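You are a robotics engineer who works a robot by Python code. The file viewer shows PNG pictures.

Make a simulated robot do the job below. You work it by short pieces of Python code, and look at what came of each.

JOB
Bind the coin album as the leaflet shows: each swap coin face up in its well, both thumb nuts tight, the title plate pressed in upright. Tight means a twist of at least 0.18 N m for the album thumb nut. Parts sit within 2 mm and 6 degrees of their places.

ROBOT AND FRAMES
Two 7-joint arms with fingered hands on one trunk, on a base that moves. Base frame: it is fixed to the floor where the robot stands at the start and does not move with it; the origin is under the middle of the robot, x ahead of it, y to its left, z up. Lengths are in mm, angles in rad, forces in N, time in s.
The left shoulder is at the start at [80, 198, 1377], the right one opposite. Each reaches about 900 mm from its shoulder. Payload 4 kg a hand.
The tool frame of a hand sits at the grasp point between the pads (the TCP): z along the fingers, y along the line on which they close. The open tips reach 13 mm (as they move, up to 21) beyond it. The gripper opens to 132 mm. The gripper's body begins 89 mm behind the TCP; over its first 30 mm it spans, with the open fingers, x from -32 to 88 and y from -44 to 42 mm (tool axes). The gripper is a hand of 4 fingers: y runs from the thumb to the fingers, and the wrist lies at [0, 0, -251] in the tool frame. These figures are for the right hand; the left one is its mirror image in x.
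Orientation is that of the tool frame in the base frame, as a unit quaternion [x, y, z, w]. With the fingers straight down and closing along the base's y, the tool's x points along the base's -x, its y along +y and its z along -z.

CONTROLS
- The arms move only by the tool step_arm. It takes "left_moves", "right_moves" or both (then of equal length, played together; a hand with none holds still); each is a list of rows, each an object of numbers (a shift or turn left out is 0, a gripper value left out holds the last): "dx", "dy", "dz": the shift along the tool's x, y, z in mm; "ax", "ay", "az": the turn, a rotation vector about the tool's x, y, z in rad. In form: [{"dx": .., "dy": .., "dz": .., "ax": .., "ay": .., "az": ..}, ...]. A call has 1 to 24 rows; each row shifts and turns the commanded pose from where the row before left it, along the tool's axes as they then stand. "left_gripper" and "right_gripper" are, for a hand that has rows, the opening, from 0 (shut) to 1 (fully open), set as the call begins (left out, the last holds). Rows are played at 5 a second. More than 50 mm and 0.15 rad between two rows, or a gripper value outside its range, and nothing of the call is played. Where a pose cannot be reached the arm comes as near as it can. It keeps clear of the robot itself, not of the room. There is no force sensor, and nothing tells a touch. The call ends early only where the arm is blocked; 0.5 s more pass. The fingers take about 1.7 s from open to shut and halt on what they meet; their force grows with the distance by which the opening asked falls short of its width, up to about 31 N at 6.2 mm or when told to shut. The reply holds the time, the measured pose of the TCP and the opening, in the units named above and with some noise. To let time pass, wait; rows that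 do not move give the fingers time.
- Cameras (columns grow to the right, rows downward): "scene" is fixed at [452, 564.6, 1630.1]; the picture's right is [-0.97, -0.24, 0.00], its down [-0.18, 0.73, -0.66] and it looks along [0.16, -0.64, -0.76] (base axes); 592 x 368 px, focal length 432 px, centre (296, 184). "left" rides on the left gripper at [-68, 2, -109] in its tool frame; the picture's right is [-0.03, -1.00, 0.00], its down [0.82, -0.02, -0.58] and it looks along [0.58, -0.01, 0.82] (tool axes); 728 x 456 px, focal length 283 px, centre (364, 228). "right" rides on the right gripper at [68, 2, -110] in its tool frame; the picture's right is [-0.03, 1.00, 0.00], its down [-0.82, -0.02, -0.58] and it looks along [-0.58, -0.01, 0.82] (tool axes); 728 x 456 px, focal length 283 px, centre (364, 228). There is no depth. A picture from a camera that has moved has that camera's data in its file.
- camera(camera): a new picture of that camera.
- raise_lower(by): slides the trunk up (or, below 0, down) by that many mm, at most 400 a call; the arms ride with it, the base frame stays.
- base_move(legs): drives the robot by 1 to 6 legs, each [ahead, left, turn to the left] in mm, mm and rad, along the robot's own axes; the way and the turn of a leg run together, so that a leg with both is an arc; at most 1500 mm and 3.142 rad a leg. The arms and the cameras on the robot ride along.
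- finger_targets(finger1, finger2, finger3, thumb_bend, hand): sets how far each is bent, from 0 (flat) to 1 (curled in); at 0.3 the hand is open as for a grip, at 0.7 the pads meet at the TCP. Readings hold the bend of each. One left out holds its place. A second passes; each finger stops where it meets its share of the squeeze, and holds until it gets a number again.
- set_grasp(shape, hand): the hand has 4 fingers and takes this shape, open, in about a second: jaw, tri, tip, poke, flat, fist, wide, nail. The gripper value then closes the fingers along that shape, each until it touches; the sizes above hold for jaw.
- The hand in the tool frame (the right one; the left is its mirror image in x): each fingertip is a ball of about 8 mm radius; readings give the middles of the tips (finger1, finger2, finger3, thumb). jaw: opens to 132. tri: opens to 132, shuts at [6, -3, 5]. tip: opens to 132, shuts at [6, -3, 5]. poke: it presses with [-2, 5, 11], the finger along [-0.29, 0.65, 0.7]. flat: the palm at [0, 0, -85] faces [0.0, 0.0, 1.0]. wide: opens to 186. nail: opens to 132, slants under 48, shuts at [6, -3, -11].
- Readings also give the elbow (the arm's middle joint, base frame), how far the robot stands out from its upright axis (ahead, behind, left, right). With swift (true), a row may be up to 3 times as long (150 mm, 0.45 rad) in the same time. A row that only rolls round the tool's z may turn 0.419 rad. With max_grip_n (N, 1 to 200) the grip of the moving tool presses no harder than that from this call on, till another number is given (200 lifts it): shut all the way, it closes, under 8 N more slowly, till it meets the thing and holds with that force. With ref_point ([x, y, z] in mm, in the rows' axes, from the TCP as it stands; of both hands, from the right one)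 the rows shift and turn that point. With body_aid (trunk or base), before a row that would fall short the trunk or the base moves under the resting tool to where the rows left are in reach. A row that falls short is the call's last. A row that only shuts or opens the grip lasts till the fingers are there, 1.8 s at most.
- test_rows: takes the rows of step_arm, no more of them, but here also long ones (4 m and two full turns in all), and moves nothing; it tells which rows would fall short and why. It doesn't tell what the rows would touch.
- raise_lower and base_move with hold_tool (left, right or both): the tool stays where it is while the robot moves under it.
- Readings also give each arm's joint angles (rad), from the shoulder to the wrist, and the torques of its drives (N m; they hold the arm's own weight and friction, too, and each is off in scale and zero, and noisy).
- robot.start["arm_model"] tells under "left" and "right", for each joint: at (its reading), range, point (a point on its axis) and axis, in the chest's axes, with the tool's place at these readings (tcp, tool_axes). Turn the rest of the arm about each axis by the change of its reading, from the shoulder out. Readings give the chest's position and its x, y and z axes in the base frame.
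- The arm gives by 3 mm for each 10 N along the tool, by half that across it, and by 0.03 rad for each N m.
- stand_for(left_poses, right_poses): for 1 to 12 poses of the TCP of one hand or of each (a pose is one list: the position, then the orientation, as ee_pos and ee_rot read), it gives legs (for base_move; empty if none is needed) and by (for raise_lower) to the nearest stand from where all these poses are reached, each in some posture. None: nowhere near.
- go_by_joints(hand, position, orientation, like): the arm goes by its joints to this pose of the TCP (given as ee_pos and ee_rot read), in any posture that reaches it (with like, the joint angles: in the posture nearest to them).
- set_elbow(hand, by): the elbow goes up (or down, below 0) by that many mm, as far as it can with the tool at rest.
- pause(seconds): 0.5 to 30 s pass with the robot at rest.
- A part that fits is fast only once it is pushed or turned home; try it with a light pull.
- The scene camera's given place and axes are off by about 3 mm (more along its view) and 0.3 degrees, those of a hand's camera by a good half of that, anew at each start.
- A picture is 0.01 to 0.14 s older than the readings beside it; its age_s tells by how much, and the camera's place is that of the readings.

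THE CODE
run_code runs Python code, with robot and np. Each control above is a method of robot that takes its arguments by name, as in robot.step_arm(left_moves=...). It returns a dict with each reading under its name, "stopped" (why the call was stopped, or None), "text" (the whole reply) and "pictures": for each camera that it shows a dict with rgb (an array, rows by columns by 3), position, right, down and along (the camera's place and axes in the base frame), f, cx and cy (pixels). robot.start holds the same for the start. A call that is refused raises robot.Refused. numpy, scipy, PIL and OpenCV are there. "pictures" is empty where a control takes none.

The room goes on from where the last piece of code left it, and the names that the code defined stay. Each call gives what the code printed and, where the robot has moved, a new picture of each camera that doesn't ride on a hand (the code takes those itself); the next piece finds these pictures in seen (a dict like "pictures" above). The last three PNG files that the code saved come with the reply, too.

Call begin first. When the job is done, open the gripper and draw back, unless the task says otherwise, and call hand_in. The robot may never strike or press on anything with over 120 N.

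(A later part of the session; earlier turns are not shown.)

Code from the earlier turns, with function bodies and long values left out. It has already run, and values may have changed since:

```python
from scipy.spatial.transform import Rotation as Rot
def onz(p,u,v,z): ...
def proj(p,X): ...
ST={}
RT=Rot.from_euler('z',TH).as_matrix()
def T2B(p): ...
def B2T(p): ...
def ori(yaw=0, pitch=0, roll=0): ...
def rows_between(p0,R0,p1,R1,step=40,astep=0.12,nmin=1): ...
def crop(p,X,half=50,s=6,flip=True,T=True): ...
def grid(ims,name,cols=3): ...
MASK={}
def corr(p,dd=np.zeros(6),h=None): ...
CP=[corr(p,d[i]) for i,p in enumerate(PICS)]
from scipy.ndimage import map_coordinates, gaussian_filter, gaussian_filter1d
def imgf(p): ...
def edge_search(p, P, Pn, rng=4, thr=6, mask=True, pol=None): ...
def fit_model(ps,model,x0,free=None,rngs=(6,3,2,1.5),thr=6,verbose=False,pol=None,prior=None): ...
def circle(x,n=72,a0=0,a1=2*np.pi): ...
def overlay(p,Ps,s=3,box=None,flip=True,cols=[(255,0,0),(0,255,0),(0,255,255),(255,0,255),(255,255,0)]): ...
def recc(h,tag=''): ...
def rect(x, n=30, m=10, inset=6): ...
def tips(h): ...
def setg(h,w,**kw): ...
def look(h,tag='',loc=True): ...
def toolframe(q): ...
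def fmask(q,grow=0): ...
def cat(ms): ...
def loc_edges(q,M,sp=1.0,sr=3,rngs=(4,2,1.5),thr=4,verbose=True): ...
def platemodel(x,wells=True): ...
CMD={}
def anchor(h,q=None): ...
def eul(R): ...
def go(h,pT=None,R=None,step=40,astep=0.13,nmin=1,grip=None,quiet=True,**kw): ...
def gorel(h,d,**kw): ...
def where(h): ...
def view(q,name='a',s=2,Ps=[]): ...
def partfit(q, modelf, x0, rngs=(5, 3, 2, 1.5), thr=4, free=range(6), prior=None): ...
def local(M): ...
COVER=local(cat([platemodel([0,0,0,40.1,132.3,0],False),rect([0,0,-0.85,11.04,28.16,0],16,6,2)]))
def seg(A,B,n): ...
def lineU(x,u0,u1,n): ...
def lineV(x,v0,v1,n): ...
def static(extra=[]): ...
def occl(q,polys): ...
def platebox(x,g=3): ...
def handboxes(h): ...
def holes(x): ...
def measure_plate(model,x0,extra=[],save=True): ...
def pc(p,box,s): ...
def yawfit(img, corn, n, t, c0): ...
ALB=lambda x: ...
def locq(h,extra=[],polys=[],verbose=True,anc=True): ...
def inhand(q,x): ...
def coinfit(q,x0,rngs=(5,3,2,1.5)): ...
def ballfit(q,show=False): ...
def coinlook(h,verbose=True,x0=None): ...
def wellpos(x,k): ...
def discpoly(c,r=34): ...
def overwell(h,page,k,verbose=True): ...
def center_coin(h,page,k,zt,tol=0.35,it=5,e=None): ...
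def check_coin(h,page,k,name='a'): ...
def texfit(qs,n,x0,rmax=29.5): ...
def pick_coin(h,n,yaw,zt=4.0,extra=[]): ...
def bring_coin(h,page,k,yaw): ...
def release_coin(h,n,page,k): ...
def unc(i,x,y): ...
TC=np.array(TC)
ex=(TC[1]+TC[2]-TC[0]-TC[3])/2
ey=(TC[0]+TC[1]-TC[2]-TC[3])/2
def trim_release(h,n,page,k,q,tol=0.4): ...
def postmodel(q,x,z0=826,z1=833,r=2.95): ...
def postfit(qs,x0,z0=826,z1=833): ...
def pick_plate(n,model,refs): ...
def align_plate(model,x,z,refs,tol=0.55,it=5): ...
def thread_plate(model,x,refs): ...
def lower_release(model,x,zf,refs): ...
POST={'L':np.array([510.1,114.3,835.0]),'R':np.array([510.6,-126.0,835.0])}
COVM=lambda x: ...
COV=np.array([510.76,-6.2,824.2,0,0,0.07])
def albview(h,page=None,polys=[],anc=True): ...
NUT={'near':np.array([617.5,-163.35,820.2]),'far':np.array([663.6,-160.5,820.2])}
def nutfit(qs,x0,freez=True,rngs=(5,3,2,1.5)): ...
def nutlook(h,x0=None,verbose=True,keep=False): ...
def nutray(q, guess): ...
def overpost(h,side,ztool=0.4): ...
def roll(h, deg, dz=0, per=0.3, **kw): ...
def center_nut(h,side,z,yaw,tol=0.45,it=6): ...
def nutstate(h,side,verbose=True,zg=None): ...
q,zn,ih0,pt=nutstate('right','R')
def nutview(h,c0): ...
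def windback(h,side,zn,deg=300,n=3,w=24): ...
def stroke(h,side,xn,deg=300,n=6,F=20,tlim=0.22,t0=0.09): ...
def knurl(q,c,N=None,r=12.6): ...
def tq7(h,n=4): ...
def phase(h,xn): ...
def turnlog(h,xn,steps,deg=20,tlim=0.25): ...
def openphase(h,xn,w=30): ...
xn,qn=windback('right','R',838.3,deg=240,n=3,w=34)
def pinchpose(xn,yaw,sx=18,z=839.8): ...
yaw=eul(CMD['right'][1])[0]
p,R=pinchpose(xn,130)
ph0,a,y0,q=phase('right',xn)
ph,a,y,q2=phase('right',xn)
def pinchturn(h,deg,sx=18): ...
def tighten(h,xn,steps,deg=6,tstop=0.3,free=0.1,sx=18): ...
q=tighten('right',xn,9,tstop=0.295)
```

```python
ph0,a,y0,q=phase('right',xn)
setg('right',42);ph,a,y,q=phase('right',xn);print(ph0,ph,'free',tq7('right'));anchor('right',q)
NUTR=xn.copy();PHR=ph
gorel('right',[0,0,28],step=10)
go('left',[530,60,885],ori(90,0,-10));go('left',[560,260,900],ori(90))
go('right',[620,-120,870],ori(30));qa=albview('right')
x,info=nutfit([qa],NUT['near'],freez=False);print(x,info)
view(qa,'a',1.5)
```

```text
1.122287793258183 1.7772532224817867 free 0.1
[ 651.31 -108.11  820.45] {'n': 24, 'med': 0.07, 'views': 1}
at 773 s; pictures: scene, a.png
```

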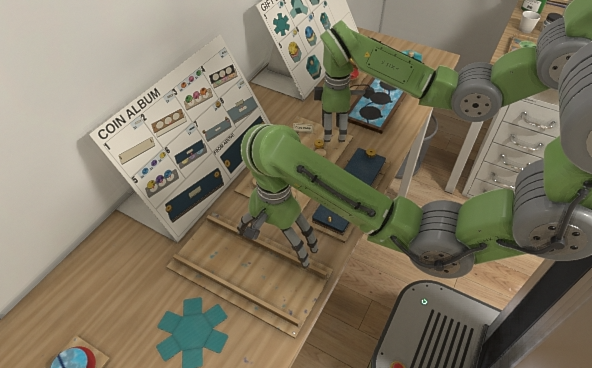

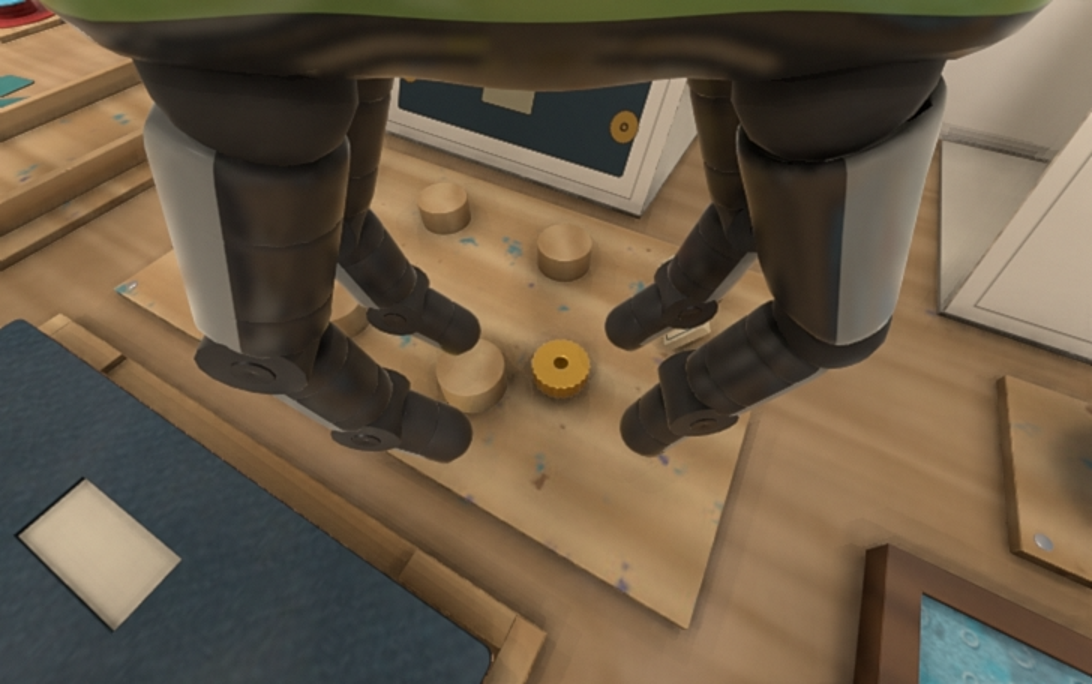

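```python
c=np.array([651.33,-108.15,820.45]);off=-1.7*np.array([np.cos(np.radians(122)),np.sin(np.radians(122)),0])
go('right',[c[0]+off[0],c[1]+off[1],860],ori(122),grip=19)
go('right',[c[0]+off[0],c[1]+off[1],838],ori(122),step=8)
for i in range(2):
    q=albview('right');x,info=nutfit([q],c,freez=False);print(where('right'),x,tips('right')[:,1])
    p=B2T(CMD['right'][0]);t=x+off;t[2]=838
    if np.abs(t-p).max()<0.6: break
    go('right',p+(t-p)*0.8)
t[2]=821.7;go('right',t,ori(122),step=4)
q0=albview('right');x,info=nutfit([q0],c,freez=False);print(where('right'),x,B2T(CMD['right'][0])-x-off)
setg('right',0,max_grip_n=20);print(tips('right').tolist())
q1,x,cc,P1=nutlook('right')
gorel('right',[0,0,5],step=2)
q2,x,cc,P2=nutlook('right');print(tips('right').tolist())
grid([overlay(q,[],4,(289,125,439,275)) for q in (q0,q1,q2)],'a',3)
```

```text
(array([ 652.73, -111.74,  837.37]), array([121.62,  -0.19,   0.06])) [ 651.65 -108.18  820.45] [ 17.7  17.  -17.6 -18.2]
(array([ 652.34, -111.  ,  837.62]), array([121.63,  -0.15,   0.07])) [ 651.61 -108.22  820.45] [ 17.7  17.  -17.6 -18.2]
(array([ 652.95, -110.25,  822.91]), array([122.13,  -0.01,  -0.37])) [ 651.59 -108.27  820.45] [ 0.45 -0.54  2.46]
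[[17.9, 5.7, 3.6], [-18.1, 5.7, 5.2], [-18.3, -4.7, 6.0], [17.6, -4.8, 4.3]]
nut in hand [-0.5   1.26  0.85] tilt [ 0.3  -0.33] {'n': 39, 'med': 0.14, 'views': 1} w 0.0
nut in hand [-0.41  1.33  0.71] tilt [0.26 0.09] {'n': 39, 'med': 0.1, 'views': 1} w 0.0
[[17.7, 3.3, 3.0], [-18.1, 5.7, 5.3], [-18.0, -5.1, 4.4], [18.0, -3.6, 3.4]]
at 785 s; pictures: scene, a.png
```

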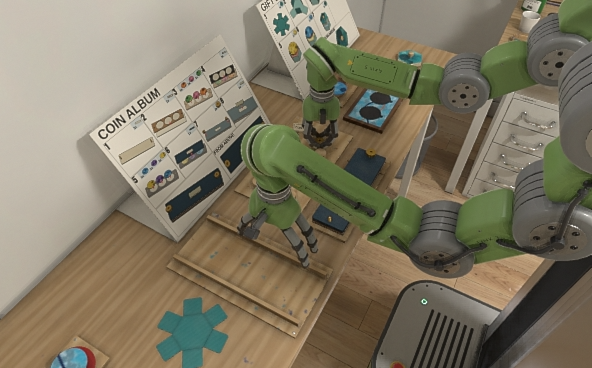

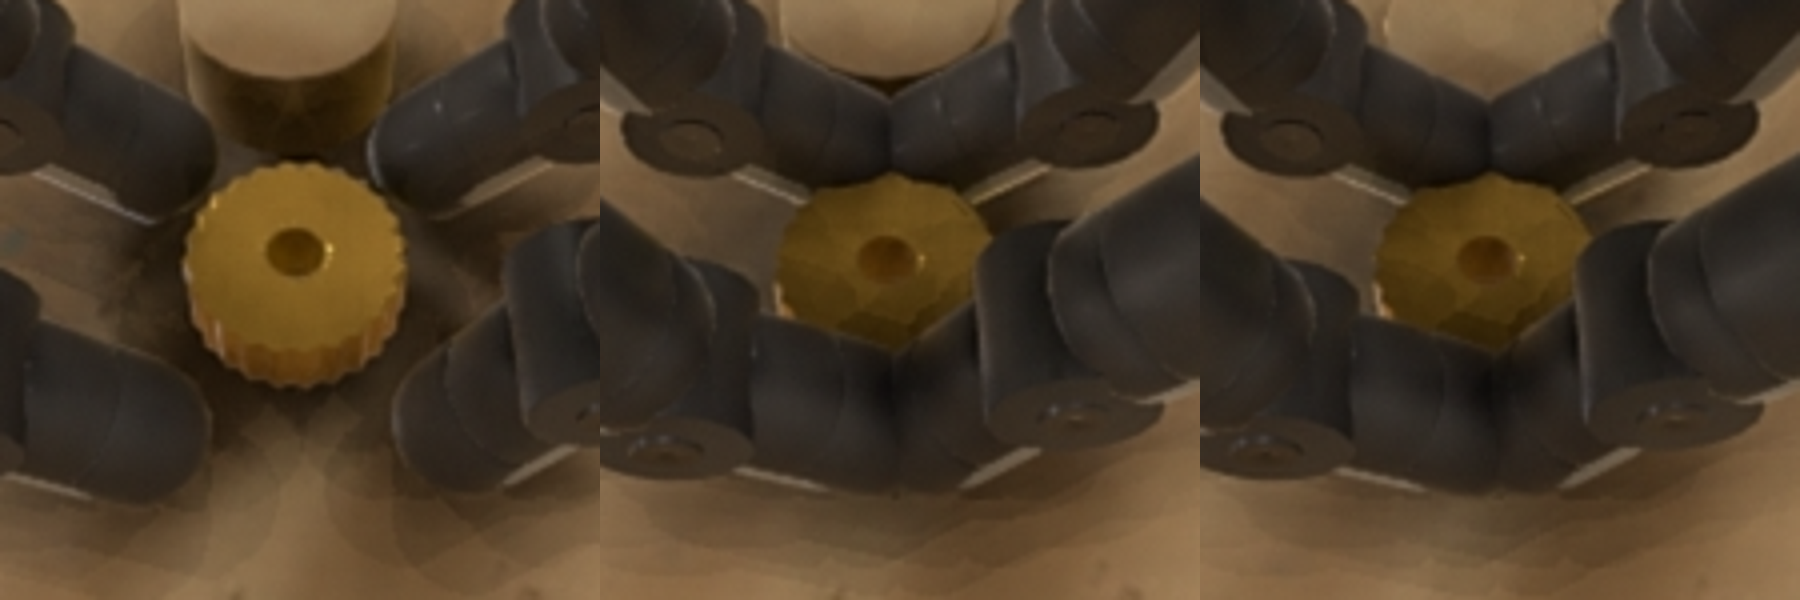

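```python
gorel('right',[0,0,40],step=8)
go('left',[530,270,880],ori(90,0,-20))
go('right',[560,20,868],ori(130),step=20)
go('right',[POST['L'][0],POST['L'][1],866],ori(130),step=20);print(ST['right_joint angles'])
ZT=2.3
def overpost2(h,side):
    q=recc(h);pt,Rt=toolframe(q);c0=B2T(pt+Rt@[0,1,ZT])
    q['mask']=occl(q,[discpoly(c0,15),discpoly(c0-[0,0,9],15)])
    q=loc_edges(q,static([COVM(COV)]),sp=0.8,sr=1.5,verbose=False);anchor(h,q)
    pt,Rt=toolframe(q);x,info=nutray(q,B2T(pt+Rt@[-0.5,1,ZT]))
    print('nut in hand',Rt.T@(T2B(x)-pt),info['med'],'nut-post',x-POST[side],eul(CMD[h][1]))
    return q,x
ql=albview('left');x,info,P=partfit([ql],COVER,COV,free=[0,1,5]);print('cover',x,info)
q,x=overpost2('right','L')
print(postfit([ql],POST['L'],826,833))
grid([overlay(q,[static([COVM(COV)])[0]],1.3),crop(ql,POST['L']+[0,0,15],59,5)],'a',2)
```

```text
go right [510.1 114.3 866. ] [130.  -0.  -0.] read err [-2.56  0.7   2.5 ] [ 6.32  0.12 -0.81] w 0.0
[-0.74, 0.126, 0.555, 1.145, 2.311, 2.293, -0.791]
cover [510.47  -6.38 824.2    0.     0.    -0.22] {'n': 84, 'med': 0.31, 'views': 1}
nut in hand [-1.31  0.31  2.3 ] 0.32 nut-post [-2.28  1.06 30.36] [129.86   0.11   0.01]
Traceback (most recent call last):
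  File "code83", line 16, in <module>
    print(postfit([ql],POST['L'],826,833))
          ~~~~~~~^^^^^^^^^^^^^^^^^^^^^^^^
  File "code48", line 13, in postfit
    s=least_squares(f,x,loss='cauchy',f_scale=0.4);x=s.x
  File "code48", line 12, in <lambda>
    f=lambda x:np.concatenate([((proj(q,postmodel(q,x,z0,z1,x[2])[0][i])-uv)*n).sum(1) for q,i,uv,n in obs])
               ~~~~~~~~~~~~~~^^^^^^^^^^^^^^^^^^^^^^^^^^^^^^^^^^^^^^^^^^^^^^^^^^^^^^^^^^^^^^^^^^^^^^^^^^^^^^^
ValueError: need at least one array to concatenate
at 792 s; pictures: scene
```

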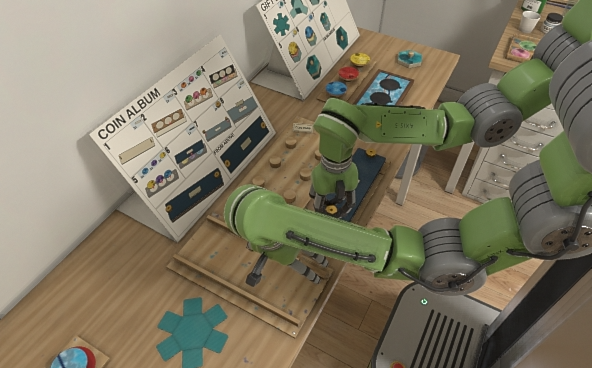

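```python
def statview(h,polys=[]):
    q=recc(h);x0=np.r_[COV[:3],0,0,COV[5]];q['mask']=occl(q,[platebox(x0,1.5)]+polys)
    q=loc_edges(q,static(),sp=0.8,sr=1.5,verbose=False);anchor(h,q);q['mask']=occl(q,polys);return q
go('right',[510,40,868],ori(90),step=25)
pt=B2T(CMD['right'][0]);qs=[statview('right',[discpoly(pt-[0,0,2],15),discpoly(pt-[0,0,11],15)])]
go('right',[540,-40,885],ori(90),step=25)
go('left',[515,160,868],ori(90,0,-10));qs.append(statview('left'))
go('left',[520,130,872],ori(135));qs.append(statview('left'))
go('left',[530,114,868],ori(180));qs.append(statview('left'))
x,info,P=partfit(qs,COVER,COV,free=[0,1,2,5]);print('cover',x,info,holes(x));COV=x.copy()
xp,n_,m_=postfit(qs,POST['L'],826.5,833.5);print(xp,n_,m_)
grid([overlay(q,[circle([xp[0],xp[1],835,2.1],16)[0],circle([xp[0],xp[1],824.2,3],16)[0]],8,tuple(int(t) for t in np.r_[proj(q,T2B([xp[0],xp[1],830]))[0]-25,proj(q,T2B([xp[0],xp[1],830]))[0]+25])).resize((400,400)) for q in qs],'a',4)
```

```text
go left [515. 160. 868.] [ 90.  -0. -10.] read err [-0.18 -2.99 -2.  ] [ 2.35  5.12 -3.96] w 132.1
cover [510.71  -6.67 824.27   0.     0.    -0.16] {'n': 362, 'med': 0.23, 'views': 4} (array([511.05, 113.63, 824.27]), array([ 510.37, -126.97,  824.27]))
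[510.62 113.98   2.97] 4 0.1
at 802 s; pictures: scene, a.png
```

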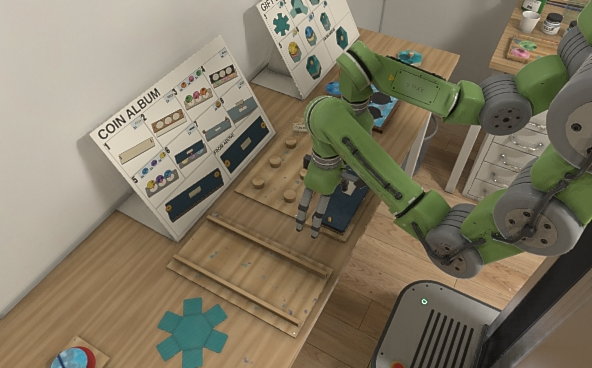

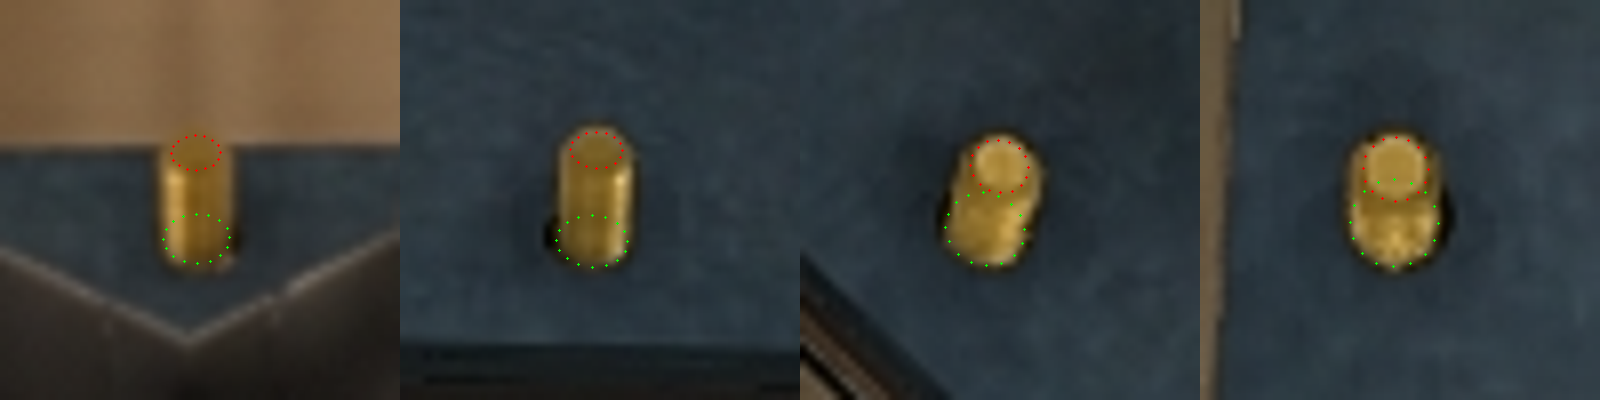

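```python
POST['L']=np.array([xp[0],xp[1],835.0])
go('left',[530,200,885],ori(130));go('left',[515,250,872],ori(90,0,-24))
go('right',[510,114,866],ori(130),step=25)
q,x=overpost2('right','L')
for i in range(7):
    e=x-POST['L']-[0,0,16]
    if i and np.hypot(*e[:2])<0.45 and abs(e[2])<0.9: break
    gorel('right',-e*(1 if i==0 else 0.8),step=5);q,x=overpost2('right','L')
ql=albview('left')
overlay(ql,[seg(POST['L']-[0,0,10],POST['L']+[0,0,18],12)[0]],10,tuple(int(t) for t in np.r_[proj(ql,T2B(POST['L']+[0,0,5]))[0]-35,proj(ql,T2B(POST['L']+[0,0,5]))[0]+35])).save('a.png')
```

```text
nut in hand [-1.24  0.2   2.3 ] 0.29 nut-post [-1.27  1.99 29.44] [129.93   0.04  -0.07]
nut in hand [-1.26  0.09  2.3 ] 0.19 nut-post [ 0.29 -0.39 15.89] [129.86  -0.03   0.04]
nut in hand [-1.27  0.09  2.3 ] 0.2 nut-post [-0.55  0.06 16.05] [129.89   0.05  -0.06]
nut in hand [-1.28  0.06  2.3 ] 0.23 nut-post [-0.53  0.07 16.03] [129.9    0.05  -0.04]
nut in hand [-1.27  0.1   2.3 ] 0.17 nut-post [ 0.82  0.03 16.34] [129.9   -0.03  -0.01]
nut in hand [-1.27  0.09  2.3 ] 0.23 nut-post [ 0.1   0.01 15.48] [129.89  -0.05  -0.03]
at 813 s; pictures: scene, a.png
```

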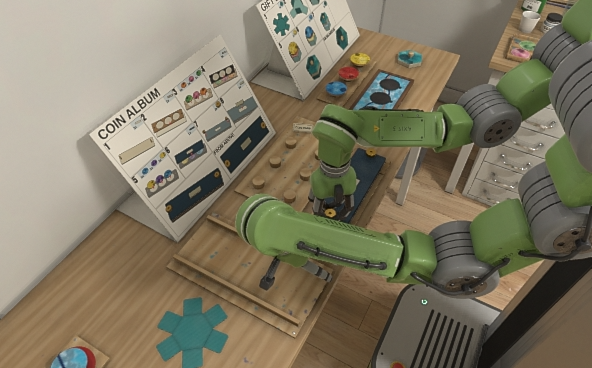

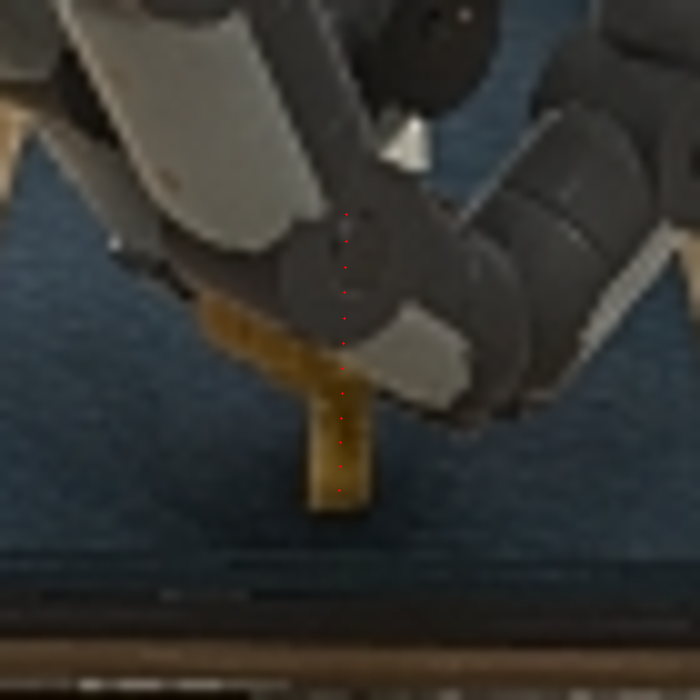

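```python
d130=np.array([np.cos(np.radians(130)),np.sin(np.radians(130)),0])
gorel('right',0.35*d130+[0,0,-1.0])
for k in range(9):
    q,zn,ih,pt=nutstate('right','L')
    if k==0: ih0=ih
    if ih[0]<ih0[0]-0.5 or pt[2]-B2T(CMD['right'][0])[2]>1.3 or zn<842.0: break
    gorel('right',[0,0,-1.3])
ql=albview('left')
grid([crop(ql,POST['L']+[0,0,5],35,8),crop(q,[*POST['L'][:2],zn],35,8)],'a',2)
```

```text
tool-post [ 0.94 -0.51 16.85] cmdz 16.78 ray [-0.01  0.27] nut top z 849.84 side 0.15 yaw 129.9 tq [13.12, 11.3, 7.08] 0.11
tool-post [-1.52 -0.76 15.27] cmdz 15.48 ray [ 1.57 -0.68] nut top z 847.87 side 0.93 yaw 130.0 tq [12.62, 10.93, 6.75] 0.1
tool-post [-1.24 -0.47 15.21] cmdz 14.18 ray [2.26 0.13] nut top z 846.71 side 1.34 yaw 130.0 tq [11.95, 10.15, 6.5] 0.13
tool-post [ 0.7  -0.35 14.73] cmdz 12.88 ray [2.05 0.13] nut top z 844.69 side 0.25 yaw 129.9 tq [10.12, 8.86, 5.45] 0.08
at 818 s; pictures: scene, a.png
```

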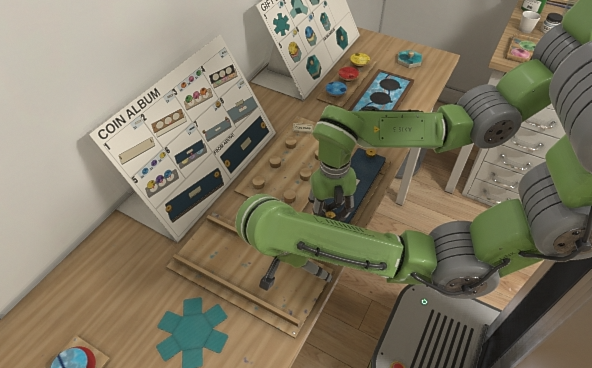

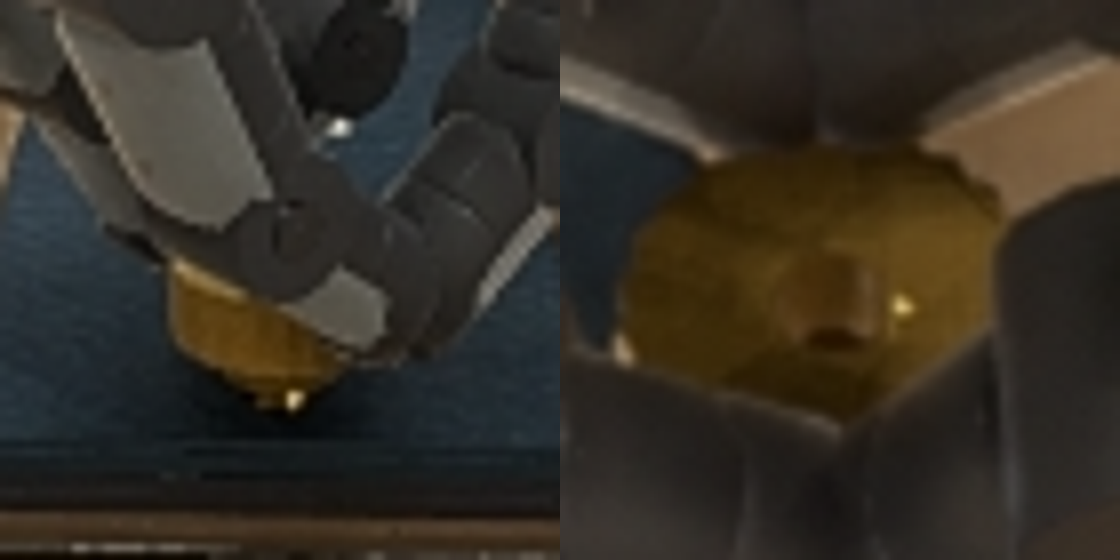

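```python
gorel('right',[0,0,2.5])
setg('right',26)
xn,qn=windback('right','L',842,deg=105,n=2,w=26)
ql=albview('left')
grid([crop(ql,POST['L']+[0,0,5],35,6)]+[crop(q,xn,35,6) for q in qn],'a',4);print(ST['right_joint angles'])
```

```text
nut [510.22 113.92 842.19] {'n': 68, 'med': 0.34, 'views': 3}
tool-nut [1.21 0.11 7.5 ] [-125.31   -0.28   -0.14] -2.527 0.14
[-0.737, 0.061, 0.721, 0.939, 2.402, 2.138, -2.527]
at 824 s; pictures: scene, a.png
```

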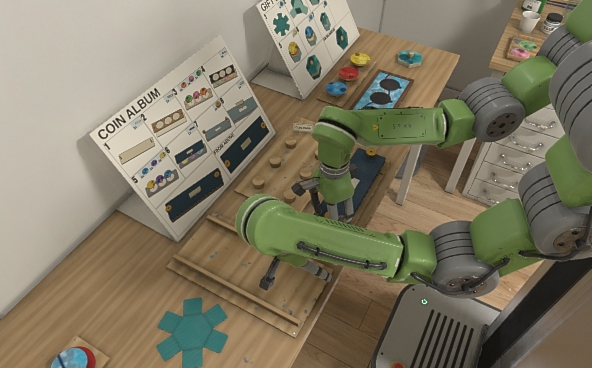

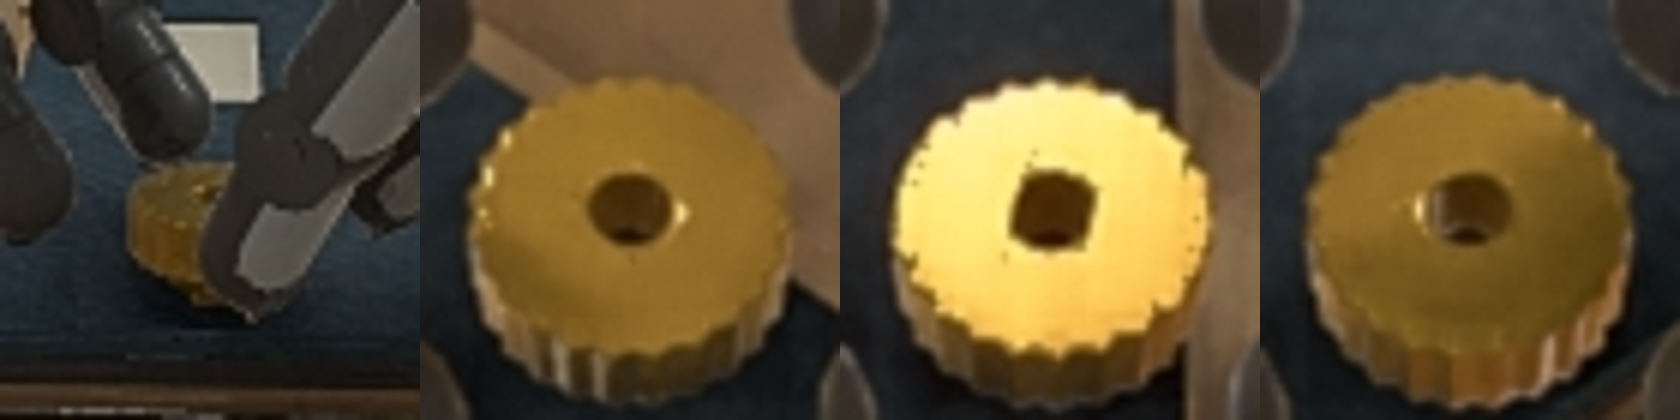

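```python
POST['L'][:2]=(POST['L'][:2]+xn[:2])/2
go('left',[530,280,885],ori(90,0,-15))
p=B2T(CMD['right'][0]);go('right',np.r_[POST['L'][:2],xn[2]+0.5],ori(234.7),step=4)
anchor('right',nutview('right',xn));print(where('right'))
for s_ in range(6):
    d,tq=stroke('right','L',xn,F=24)
    z0=xn[2];xn,qn=windback('right','L',xn[2]-0.6,d)
    if d<299 or z0-xn[2]<0.3 or np.mean(tq[-2:])>0.15: break
```

```text
(array([510.19, 113.18, 843.7 ]), array([-125.34,    0.07,   -0.01]))
tq [0.16, 0.12, 0.11, 0.11, 0.08, 0.1, 0.11]
tool-post [-0.28 -0.1   7.31] cmdz 7.09 ray [-0.13 -0.24] nut top z 841.88 side 0.53 yaw -65.5 tq [14.07, 10.83, 7.28] 0.14
nut [510.38 113.89 841.36] {'n': 92, 'med': 0.27, 'views': 4}
tool-nut [ 0.91 -0.43  1.27] [-125.12    0.24    0.16] -2.508 0.14
tq [0.08, 0.14, 0.15, 0.1, 0.1, 0.07, 0.09]
tool-post [0.1  0.64 6.16] cmdz 6.21 ray [-0.35 -0.46] nut top z 840.57 side 0.1 yaw -64.9 tq [14.52, 11.23, 7.66] 0.14
nut [510.45 114.38 840.63] {'n': 92, 'med': 0.34, 'views': 4}
tool-nut [-0.21 -0.54  1.43] [-125.      0.15    0.13] -2.503 0.13
tq [0.11, 0.14, 0.08, 0.14, 0.1, 0.06, 0.15]
tool-post [0.09 1.17 6.31] cmdz 5.51 ray [-0.27 -1.05] nut top z 838.95 side 0.5 yaw -65.2 tq [14.12, 10.96, 7.43] 0.1
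nut [509.69 114.25 839.63] {'n': 89, 'med': 0.46, 'views': 4}
tool-nut [-0.07 -0.09  1.86] [-125.07    0.23    0.03] -2.512 0.14
tq [0.14, 0.08, 0.09, 0.14, 0.16, 0.12, 0.09]
tool-post [-0.65 -0.24  4.97] cmdz 5.0 ray [-0.04 -0.41] nut top z 839.13 side 1.1 yaw -64.7 tq [14.4, 10.63, 7.25] 0.1
nut [509.52 114.15 839.22] {'n': 86, 'med': 0.52, 'views': 4}
tool-nut [0.63 0.67 0.9 ] [-125.18    0.25   -0.2 ] -2.503 0.14
tq [0.12, 0.12, 0.08, 0.13, 0.09, 0.12, 0.12]
tool-post [-0.53  0.3   5.45] cmdz 5.0 ray [-0.22 -0.33] nut top z 838.3 side 0.68 yaw -64.9 tq [13.57, 11.02, 7.38] 0.11
nut [509.67 113.6  838.71] {'n': 89, 'med': 0.47, 'views': 4}
tool-nut [-0.42 -0.63  1.38] [-125.03   -0.05   -0.13] -2.506 0.11
tq [0.12, 0.14, 0.23, 0.16, 0.18, 0.19, 0.2]
tool-post [ 0.73 -0.75  4.3 ] cmdz 5.0 ray [ 1.18 -1.64] nut top z 837.98 side 1.3 yaw -65.0 tq [12.51, 9.73, 6.73] 0.16
nut [509.83 113.71 838.2 ] {'n': 87, 'med': 0.35, 'views': 4}
tool-nut [-0.26  0.66  0.75] [-124.91    0.13    0.18] -2.505 0.14
at 934 s; pictures: scene
```

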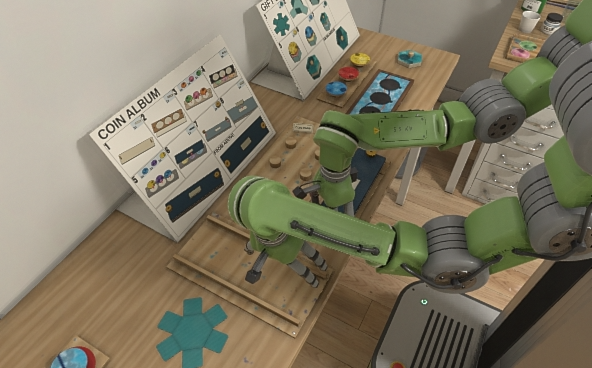

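```python
def refresh_cover(qs):
    global COV
    out=[]
    for q in qs:
        c=corr(q['raw']);c['mask']=occl(c,[platebox(COV,1.5)]);c=loc_edges(c,static(),sp=0.8,sr=1.5,verbose=False)
        c['mask']=occl(c,[discpoly(np.array([510,v,z]),15) for v in (114,-126) for z in (838,829)]);out.append(c)
    x,info,P=partfit(out,COVER,COV,free=[0,1,5]);print('cover',x,info);COV=x.copy();return out
gorel('right',[0,0,16],step=8);roll('right',85)
qx=[statview('right'),statview('left')]
refresh_cover(qn+qx)
def setup_pinch(xn,yaw):
    p,R=pinchpose(xn,yaw);go('right',p+[0,0,16],R,grip=40);go('right',p,R,step=6)
    for i in range(4):
        q=nutview('right',xn);anchor('right',q);x,info=nutray(q,xn);pt,Rt=toolframe(q);ih=Rt.T@(T2B(x)-pt);print(ih,where('right'))
        e=np.array([ih[0]-17.8,ih[1],0]);ez=839.8-B2T(pt)[2]
        if np.abs(e).max()<0.6 and abs(ez)<0.6: break
        gorel('right',(B2T(Rt@e)+[0,0,ez])*0.8)
    fr=tq7('right',6);print('free',fr)
    setg('right',0,max_grip_n=31);print(tips('right').tolist(),ST['right_gripper_width'],tq7('right'));return fr
xn[2]=838.35
fr=setup_pinch(xn,150)
q=tighten('right',xn,10,tstop=0.295,free=fr)
overlay(q,[],4,(264,80,464,240)).save('a.png')
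```

```text
cover [510.13  -7.08 824.27   0.     0.     0.06] {'n': 300, 'med': 0.3, 'views': 6}
[17.03  0.42  2.44] (array([494.84, 122.99, 840.76]), array([149.66,   0.12,  -0.02]))
[17.78 -0.06  1.67] (array([494.  , 122.91, 839.99]), array([149.71,   0.06,  -0.08]))
free 0.095
[[18.0, 19.7, 6.1], [-17.7, 9.7, 5.5], [-18.1, -11.3, 6.4], [19.4, -19.6, 5.7]] 16.1 0.072
0 hand 5.8 nut 2.3 amp 0.2 tq 0.14 0.115 nut in hand [17.61  0.23  0.62] nut at [-0.33  0.12] [ 17.1   3.7  -5.2 -17.2]
1 hand 11.6 nut 9.2 amp 0.26 tq 0.1 0.132 nut in hand [17.63  0.38  0.74] nut at [-0.47  0.02] [ 17.1   3.7  -5.2 -16.5]
2 hand 17.7 nut 16.3 amp 0.18 tq 0.15 0.155 nut in hand [18.05  0.21  0.88] nut at [-0.41 -0.08] [ 17.1   3.7  -5.2 -16.5]
3 hand 23.5 nut 21.9 amp 0.19 tq 0.21 0.175 nut in hand [18.04  0.05  0.65] nut at [-0.35 -0.02] [ 17.1   3.7  -5.2 -16.5]
4 hand 29.4 nut 27.2 amp 0.19 tq 0.19 0.202 nut in hand [18.02 -0.07  0.74] nut at [-0.4  -0.05] [ 17.1   3.7  -5.2 -16.5]
5 hand 35.7 nut 32.9 amp 0.21 tq 0.24 0.182 nut in hand [17.99 -0.04  0.55] nut at [-0.33  0.02] [ 17.1   3.7  -5.2 -16.5]
6 hand 41.5 nut 37.0 amp 0.08 tq 0.19 0.218 nut in hand [18.   -0.05  0.23] nut at [-0.26 -0.34] [ 17.1   3.7  -5.2 -16.5]
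7 hand 47.4 nut 43.0 amp 0.11 tq 0.2 0.242 nut in hand [18.2  -0.19  0.29] nut at [-0.25 -0.34] [ 17.1   3.7  -5.2 -16.5]
go right [507.75 131.74 839.99] [95.71  0.06 -0.08] read err [-0.99  0.88 -1.69] [ 0.85  3.8  11.67] w 13.1
8 hand 53.2 nut 47.8 amp 0.15 tq 0.23 0.208 nut in hand [18.53  0.24  0.26] nut at [-0.35 -0.65] [ 17.1   3.7  -5.2 -16.5]
9 hand 59.2 nut 53.6 amp 0.12 tq 0.26 0.265 nut in hand [18.81  0.39  0.3 ] nut at [-0.62 -0.66] [ 17.1   3.7  -5.2 -16.5]
at 977 s; pictures: scene, a.png
```

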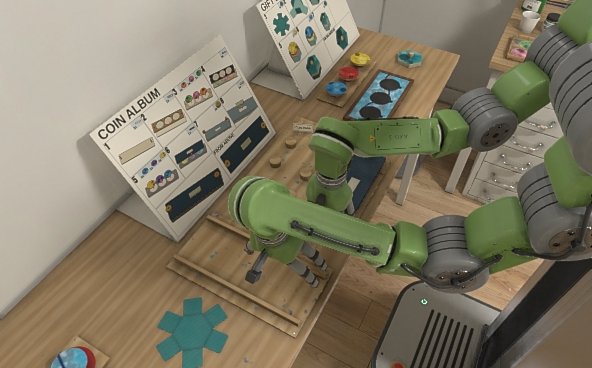

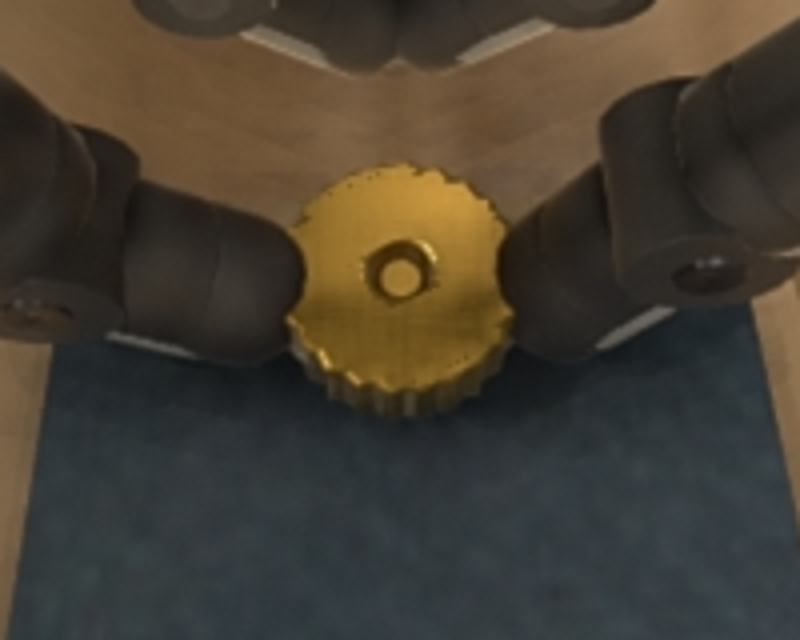

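```python
q=tighten('right',xn,5,tstop=0.295,free=fr)
ph0,a,y0,q=phase('right',xn)
setg('right',42);ph,a,y,q=phase('right',xn);print(ph0,ph,'free',tq7('right'));anchor('right',q)
NUTL=xn.copy();PHL=ph
gorel('right',[0,0,30],step=10)
```

```text
0 hand 6.0 nut 7.8 amp 0.16 tq 0.24 0.248 nut in hand [18.56  0.74  0.36] nut at [-1.11 -0.37] [ 17.1   3.7  -5.2 -16.5]
go right [513.37 131.42 840.  ] [77.71  0.06 -0.08] read err [-0.84  0.19 -2.1 ] [-1.39 -1.88 11.83] w 13.1
1 hand 11.9 nut 10.9 amp 0.21 tq 0.27 0.288 nut in hand [18.24 -0.35  0.54] nut at [-0.18 -0.33] [ 17.1   3.7  -5.2 -16.5]
2 hand 18.2 nut 16.6 amp 0.28 tq 0.33 0.312 nut in hand [17.98 -0.23  0.7 ] nut at [-0.41 -0.15] [ 17.1   3.7  -5.2 -16.5]
-7.216211805851981 7.083797296759296 free 0.095
at 992 s; pictures: scene
```

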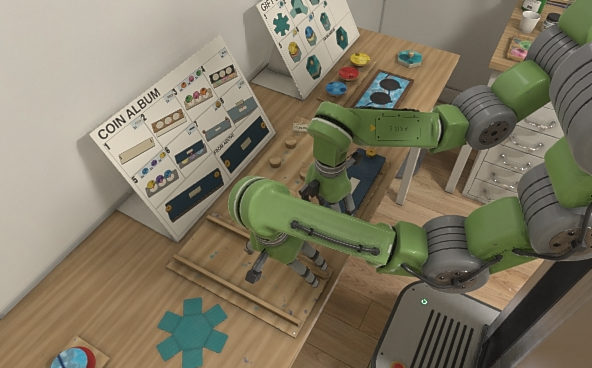

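```python
go('left',[560,330,920],ori(90))
go('right',[510,30,872],ori(90),grip=110);qr=[statview('right')]
go('right',[510,-6,862],ori(0));qr.append(statview('right'))
go('right',[510,-20,866],ori(-85));qr.append(statview('right'))
go('right',[640,-90,885],ori(-67));qt=[statview('right')]
go('right',[712,-132,865],ori(-67));qt.append(statview('right'))
go('right',[712,-145,865],ori(10));qt.append(statview('right'))
go('right',[715,-150,865],ori(80));qt.append(statview('right'))
refresh_cover(qr)
# recess top edge from the near (occluding) sides
pts=[]
for q in qr+qs:
    o=B2T(q['position'])
    for (A,B,nrm) in (((-11.3,-25),(-11.3,25),(-1,0)),((11.3,-25),(11.3,25),(1,0)),((-9,28.5),(9,28.5),(0,1)),((-9,-28.5),(9,-28.5),(0,-1))):
        mid=(np.array(A)+B)/2+COV[:2]
        if q in [] or (o[:2]-mid)@np.array(nrm)<10 or not any(q is t for t in qr): continue
        M=seg([*(np.array(A)+COV[:2]),824.27],[*(np.array(B)+COV[:2]),824.27],12);i,uv,n=edge_search(q,M[0],M[1],3,8)
        if len(i)>4: print(nrm,np.median([(B2T(onz(q,*w,824.27))[:2]-COV[:2])@np.array(nrm) for w in uv]).round(2))
def titlemodel(hx=27.7,hy=10.6):
    # local: x along text, y text-up, z out of the face
    M=local(rect([0,0,0,hx,hy,0],8,20,1.2));return M
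ez=np.cross(ex,ey);R0_=Rot.align_vectors([ex/np.linalg.norm(ex),ez/np.linalg.norm(ez)],[[1,0,0],[0,0,1]])[0]
xt0=np.r_[TC.mean(0),R0_.as_euler('xyz',degrees=True)];print(xt0)
def tm(x):
    P0,Pn0=titlemodel(x[6],x[7]);R=Rot.from_euler('xyz',x[3:6],degrees=True).as_matrix()
    return (P0@R.T+x[:3])@RT.T,(Pn0@R.T+x[:3])@RT.T
xt,info=fit_model(qt[:3]+[CP[i] for i in (8,10,15,16,22,23)],tm,np.r_[xt0,27.7,10.6],rngs=(2.5,2,1.5),thr=4);print(xt,info)
ims=[]
for q in qt:
    c=proj(q,T2B(xt[:3]))[0].astype(int);ims.append(overlay(q,[tm(xt)[0]],4,(c[0]-60,c[1]-60,c[0]+60,c[1]+60)))
grid(ims,'a',4)
```

```text
cover [510.06  -6.92 824.27   0.     0.     0.14] {'n': 280, 'med': 0.35, 'views': 3}
(-1, 0) 11.47
(0, 1) 28.49
[ 718.71 -140.97  818.33   48.81   -1.03 -157.21]
[ 718.47 -139.99  817.51   50.86    0.32 -157.81   28.02   10.19] {'n': 408, 'med': 0.14, 'views': 9}
at 1011 s; pictures: scene, a.png
```

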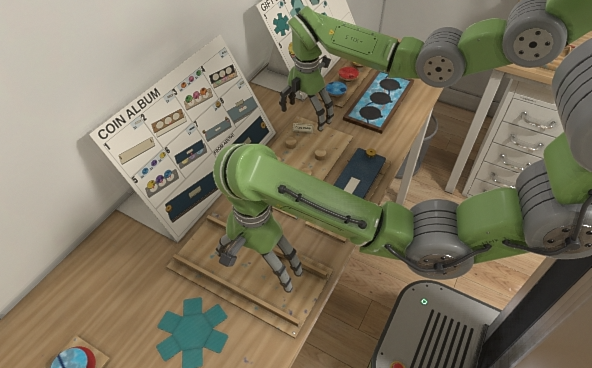

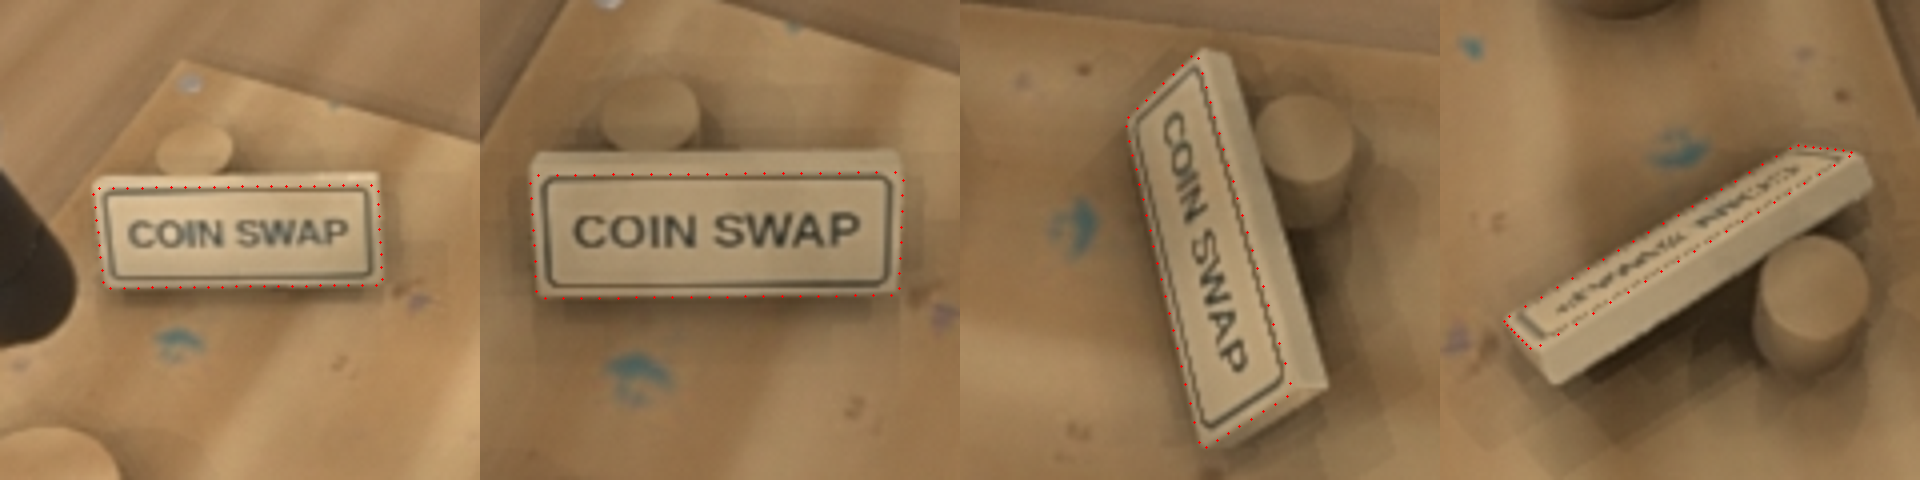

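```python
_edge_search=edge_search
def edge_search(p,P,Pn,rng=4,thr=6,mask=True,pol=None):
    if not isinstance(pol,str): return _edge_search(p,P,Pn,rng,thr,mask,pol)
    uv=proj(p,P);t=proj(p,Pn)-uv;t/=np.linalg.norm(t,axis=1,keepdims=True)+1e-12;n=np.c_[t[:,1],-t[:,0]]
    H,W=p['rgb'].shape[:2];ok=(uv[:,0]>rng+3)&(uv[:,0]<W-rng-3)&(uv[:,1]>rng+3)&(uv[:,1]<H-rng-3)
    m=p.get('mask',MASK.get(p.get('h')))
    ok&=m[np.clip(uv[:,1].astype(int),0,H-1),np.clip(uv[:,0].astype(int),0,W-1)]>0
    idx=np.where(ok)[0]
    if len(idx)==0: return idx,np.zeros((0,2)),np.zeros((0,2))
    s=np.arange(-rng-3,rng+3.01,0.25);Q=uv[idx,None,:]+n[idx,None,:]*s[None,:,None]-0.5
    I=gaussian_filter1d(map_coordinates(imgf(p).mean(2),[Q[...,1],Q[...,0]],order=3,mode='nearest'),1.5,axis=1)
    R_=np.minimum(np.roll(I,8,1),np.roll(I,-8,1))-I;k=R_[:,12:-12].argmax(1)+12;a=np.arange(len(idx))
    for _ in range(3): k=np.clip(k+np.where(I[a,k-1]<I[a,k],-1,np.where(I[a,k+1]<I[a,k],1,0)),2,len(s)-3)
    den=I[a,k-1]-2*I[a,k]+I[a,k+1];off=np.clip(0.5*(I[a,k-1]-I[a,k+1])/np.where(den==0,1,den),-1,1)
    good=R_[a,k]>thr
    return idx[good],(uv[idx]+n[idx]*(s[k]+off*0.25)[:,None])[good],n[idx][good]
def titlemodel(hx,hy): return local(rect([0,0,0,hx,hy,0],8,20,2.0))
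xt,info=fit_model(qt[:3]+[CP[i] for i in (8,10,15,16,22,23)],tm,np.r_[718.7,-140.9,818.2,50.5,0,-157.6,26.3,9.3],rngs=(3,2,1.5),thr=6,pol='ridge');print(xt,info)
RTI=Rot.from_euler('xyz',xt[3:6],degrees=True).as_matrix()
def tbox(x,hx=28,hy=11,th=5):
    R=Rot.from_euler('xyz',x[3:6],degrees=True).as_matrix();C=np.array([[a*hx,b*hy,c] for c in (0,-th) for a,b in ((-1,-1),(1,-1),(1,1),(-1,1))])@R.T+x[:3]
    E=[(0,1),(1,2),(2,3),(3,0),(4,5),(5,6),(6,7),(7,4),(0,4),(1,5),(2,6),(3,7)]
    return C,np.concatenate([seg(C[a],C[b],int(np.linalg.norm(C[a]-C[b])/2.5)+2)[0] for a,b in E])
print(tbox(xt)[0])
ims=[]
for q in qt[1:]:
    c=proj(q,T2B(xt[:3]))[0].astype(int);ims.append(overlay(q,[tm(xt)[0],tbox(xt)[1]],5,(c[0]-60,c[1]-60,c[0]+60,c[1]+60)))
grid(ims,'a',3)
# grasp: tool z = -normal; right hand, camera (+x) on the upper side: tool x = text-up
def tgrasp(h,x,sx,ztop=3.2,tilt=0):
    R=Rot.from_euler('xyz',x[3:6],degrees=True).as_matrix()
    zt=-R[:,2];xt_=R[:,1]*(-np.sign(sx));Rm=np.c_[xt_,np.cross(zt,xt_),zt]
    return x[:3]-Rm@[sx,0,ztop],Rot.from_matrix(RT@Rm)
for sx in (-18,18):
    pg,Rg=tgrasp('right',xt,sx);print(sx,pg,eul(Rg))
    p0,R0=CMD['right'];pa=T2B(pg)-Rg.apply([0,0,40])
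    print(robot.test_rows(right_moves=rows_between(p0,R0,pa,Rg,60,0.2)+[dict(dz=40)])['text'])
```

```text
[ 718.61 -140.29  818.15   50.69    0.12 -157.94   25.96    8.82] {'n': 320, 'med': 0.08, 'views': 9}
[[ 741.96 -123.31  809.69]
 [ 690.06 -144.34  809.58]
 [ 695.26 -157.27  826.6 ]
 [ 747.16 -136.24  826.71]
 [ 743.42 -126.89  806.52]
 [ 691.52 -147.92  806.41]
 [ 696.72 -160.85  823.43]
 [ 748.62 -139.82  823.55]]
-18 [ 721.93 -148.57  834.1 ] [104.31  16.96 -48.52]
every row is in reach
right fingertips at the last pose, as now bent (base frame): [[596.0, -356.0, 844.0], [593.0, -333.0, 817.0], [717.0, -319.0, 817.0], [721.0, -341.0, 846.0]]
18 [ 721.93 -148.57  834.1 ] [-75.69  16.96 -48.52]
every row is in reach
right fingertips at the last pose, as now bent (base frame): [[718.0, -318.0, 817.0], [721.0, -340.0, 845.0], [597.0, -356.0, 844.0], [593.0, -332.0, 816.0]]
at 1011 s; pictures: scene, a.png
```

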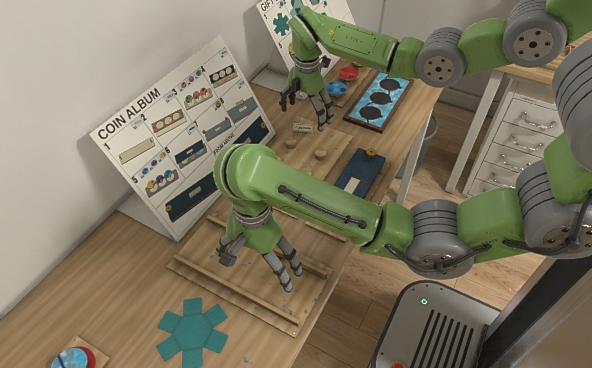

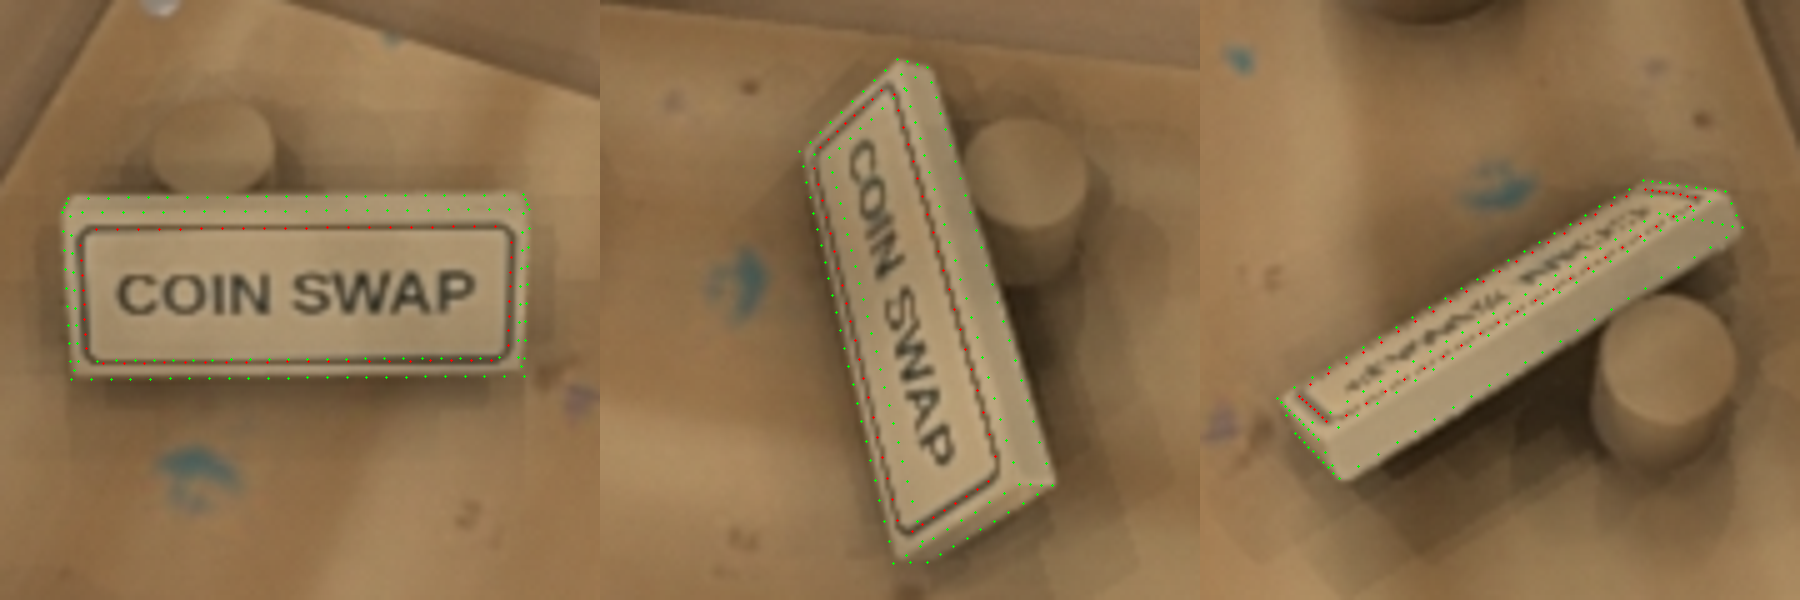

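```python
HXB,HYB=xt[6],xt[7]
TITLE=titlemodel(HXB,HYB)
def titlefit(q,x0,rngs=(4,2.5,1.5)):
    P0,Pn0=TITLE
    def model(x):
        R=Rot.from_euler('xyz',x[3:6],degrees=True).as_matrix();return (P0@R.T+x[:3])@RT.T,(Pn0@R.T+x[:3])@RT.T
    x,info=fit_model(q if isinstance(q,list) else [q],model,x0[:6],rngs=rngs,thr=6,pol='ridge');return x,info,model(x)[0]
pg,Rg=tgrasp('right',xt,-18,ztop=3.2);pg=pg+1.5*RTI[:,1];nT=RTI[:,2]
go('right',[712,-125,885],ori(100),grip=68,max_grip_n=3)
go('right',pg+60*nT,Rg,astep=0.1,step=20);print(ST['right_joint angles'],ST['right_elbow'],tips('right').tolist())
go('right',pg+18*nT,Rg,step=10)
q=statview('right');q['mask']=fmask(q,-1.5);x,info,P=titlefit(q,xt);print(x,info);c,R=inhand(q,x);print(c,R.round(3))
view(q,'a',2,[P,static()[0]])
```

```text
[-0.531, 0.625, 0.108, 0.688, 1.648, 1.93, -0.407] [337.6, -170.5, 1117.2] [[17.8, 41.6, 4.9], [-18.0, 42.3, 4.5], [-18.7, -41.6, 5.5], [18.8, -42.0, 5.1]]
[ 718.85 -140.33  818.22   50.7    -0.02 -158.  ] {'n': 54, 'med': 0.04, 'views': 1}
[-18.46  -0.43  21.54] [[ 0.    1.   -0.01]
 [ 1.   -0.   -0.  ]
 [-0.   -0.01 -1.  ]]
at 1017 s; pictures: scene, a.png
```

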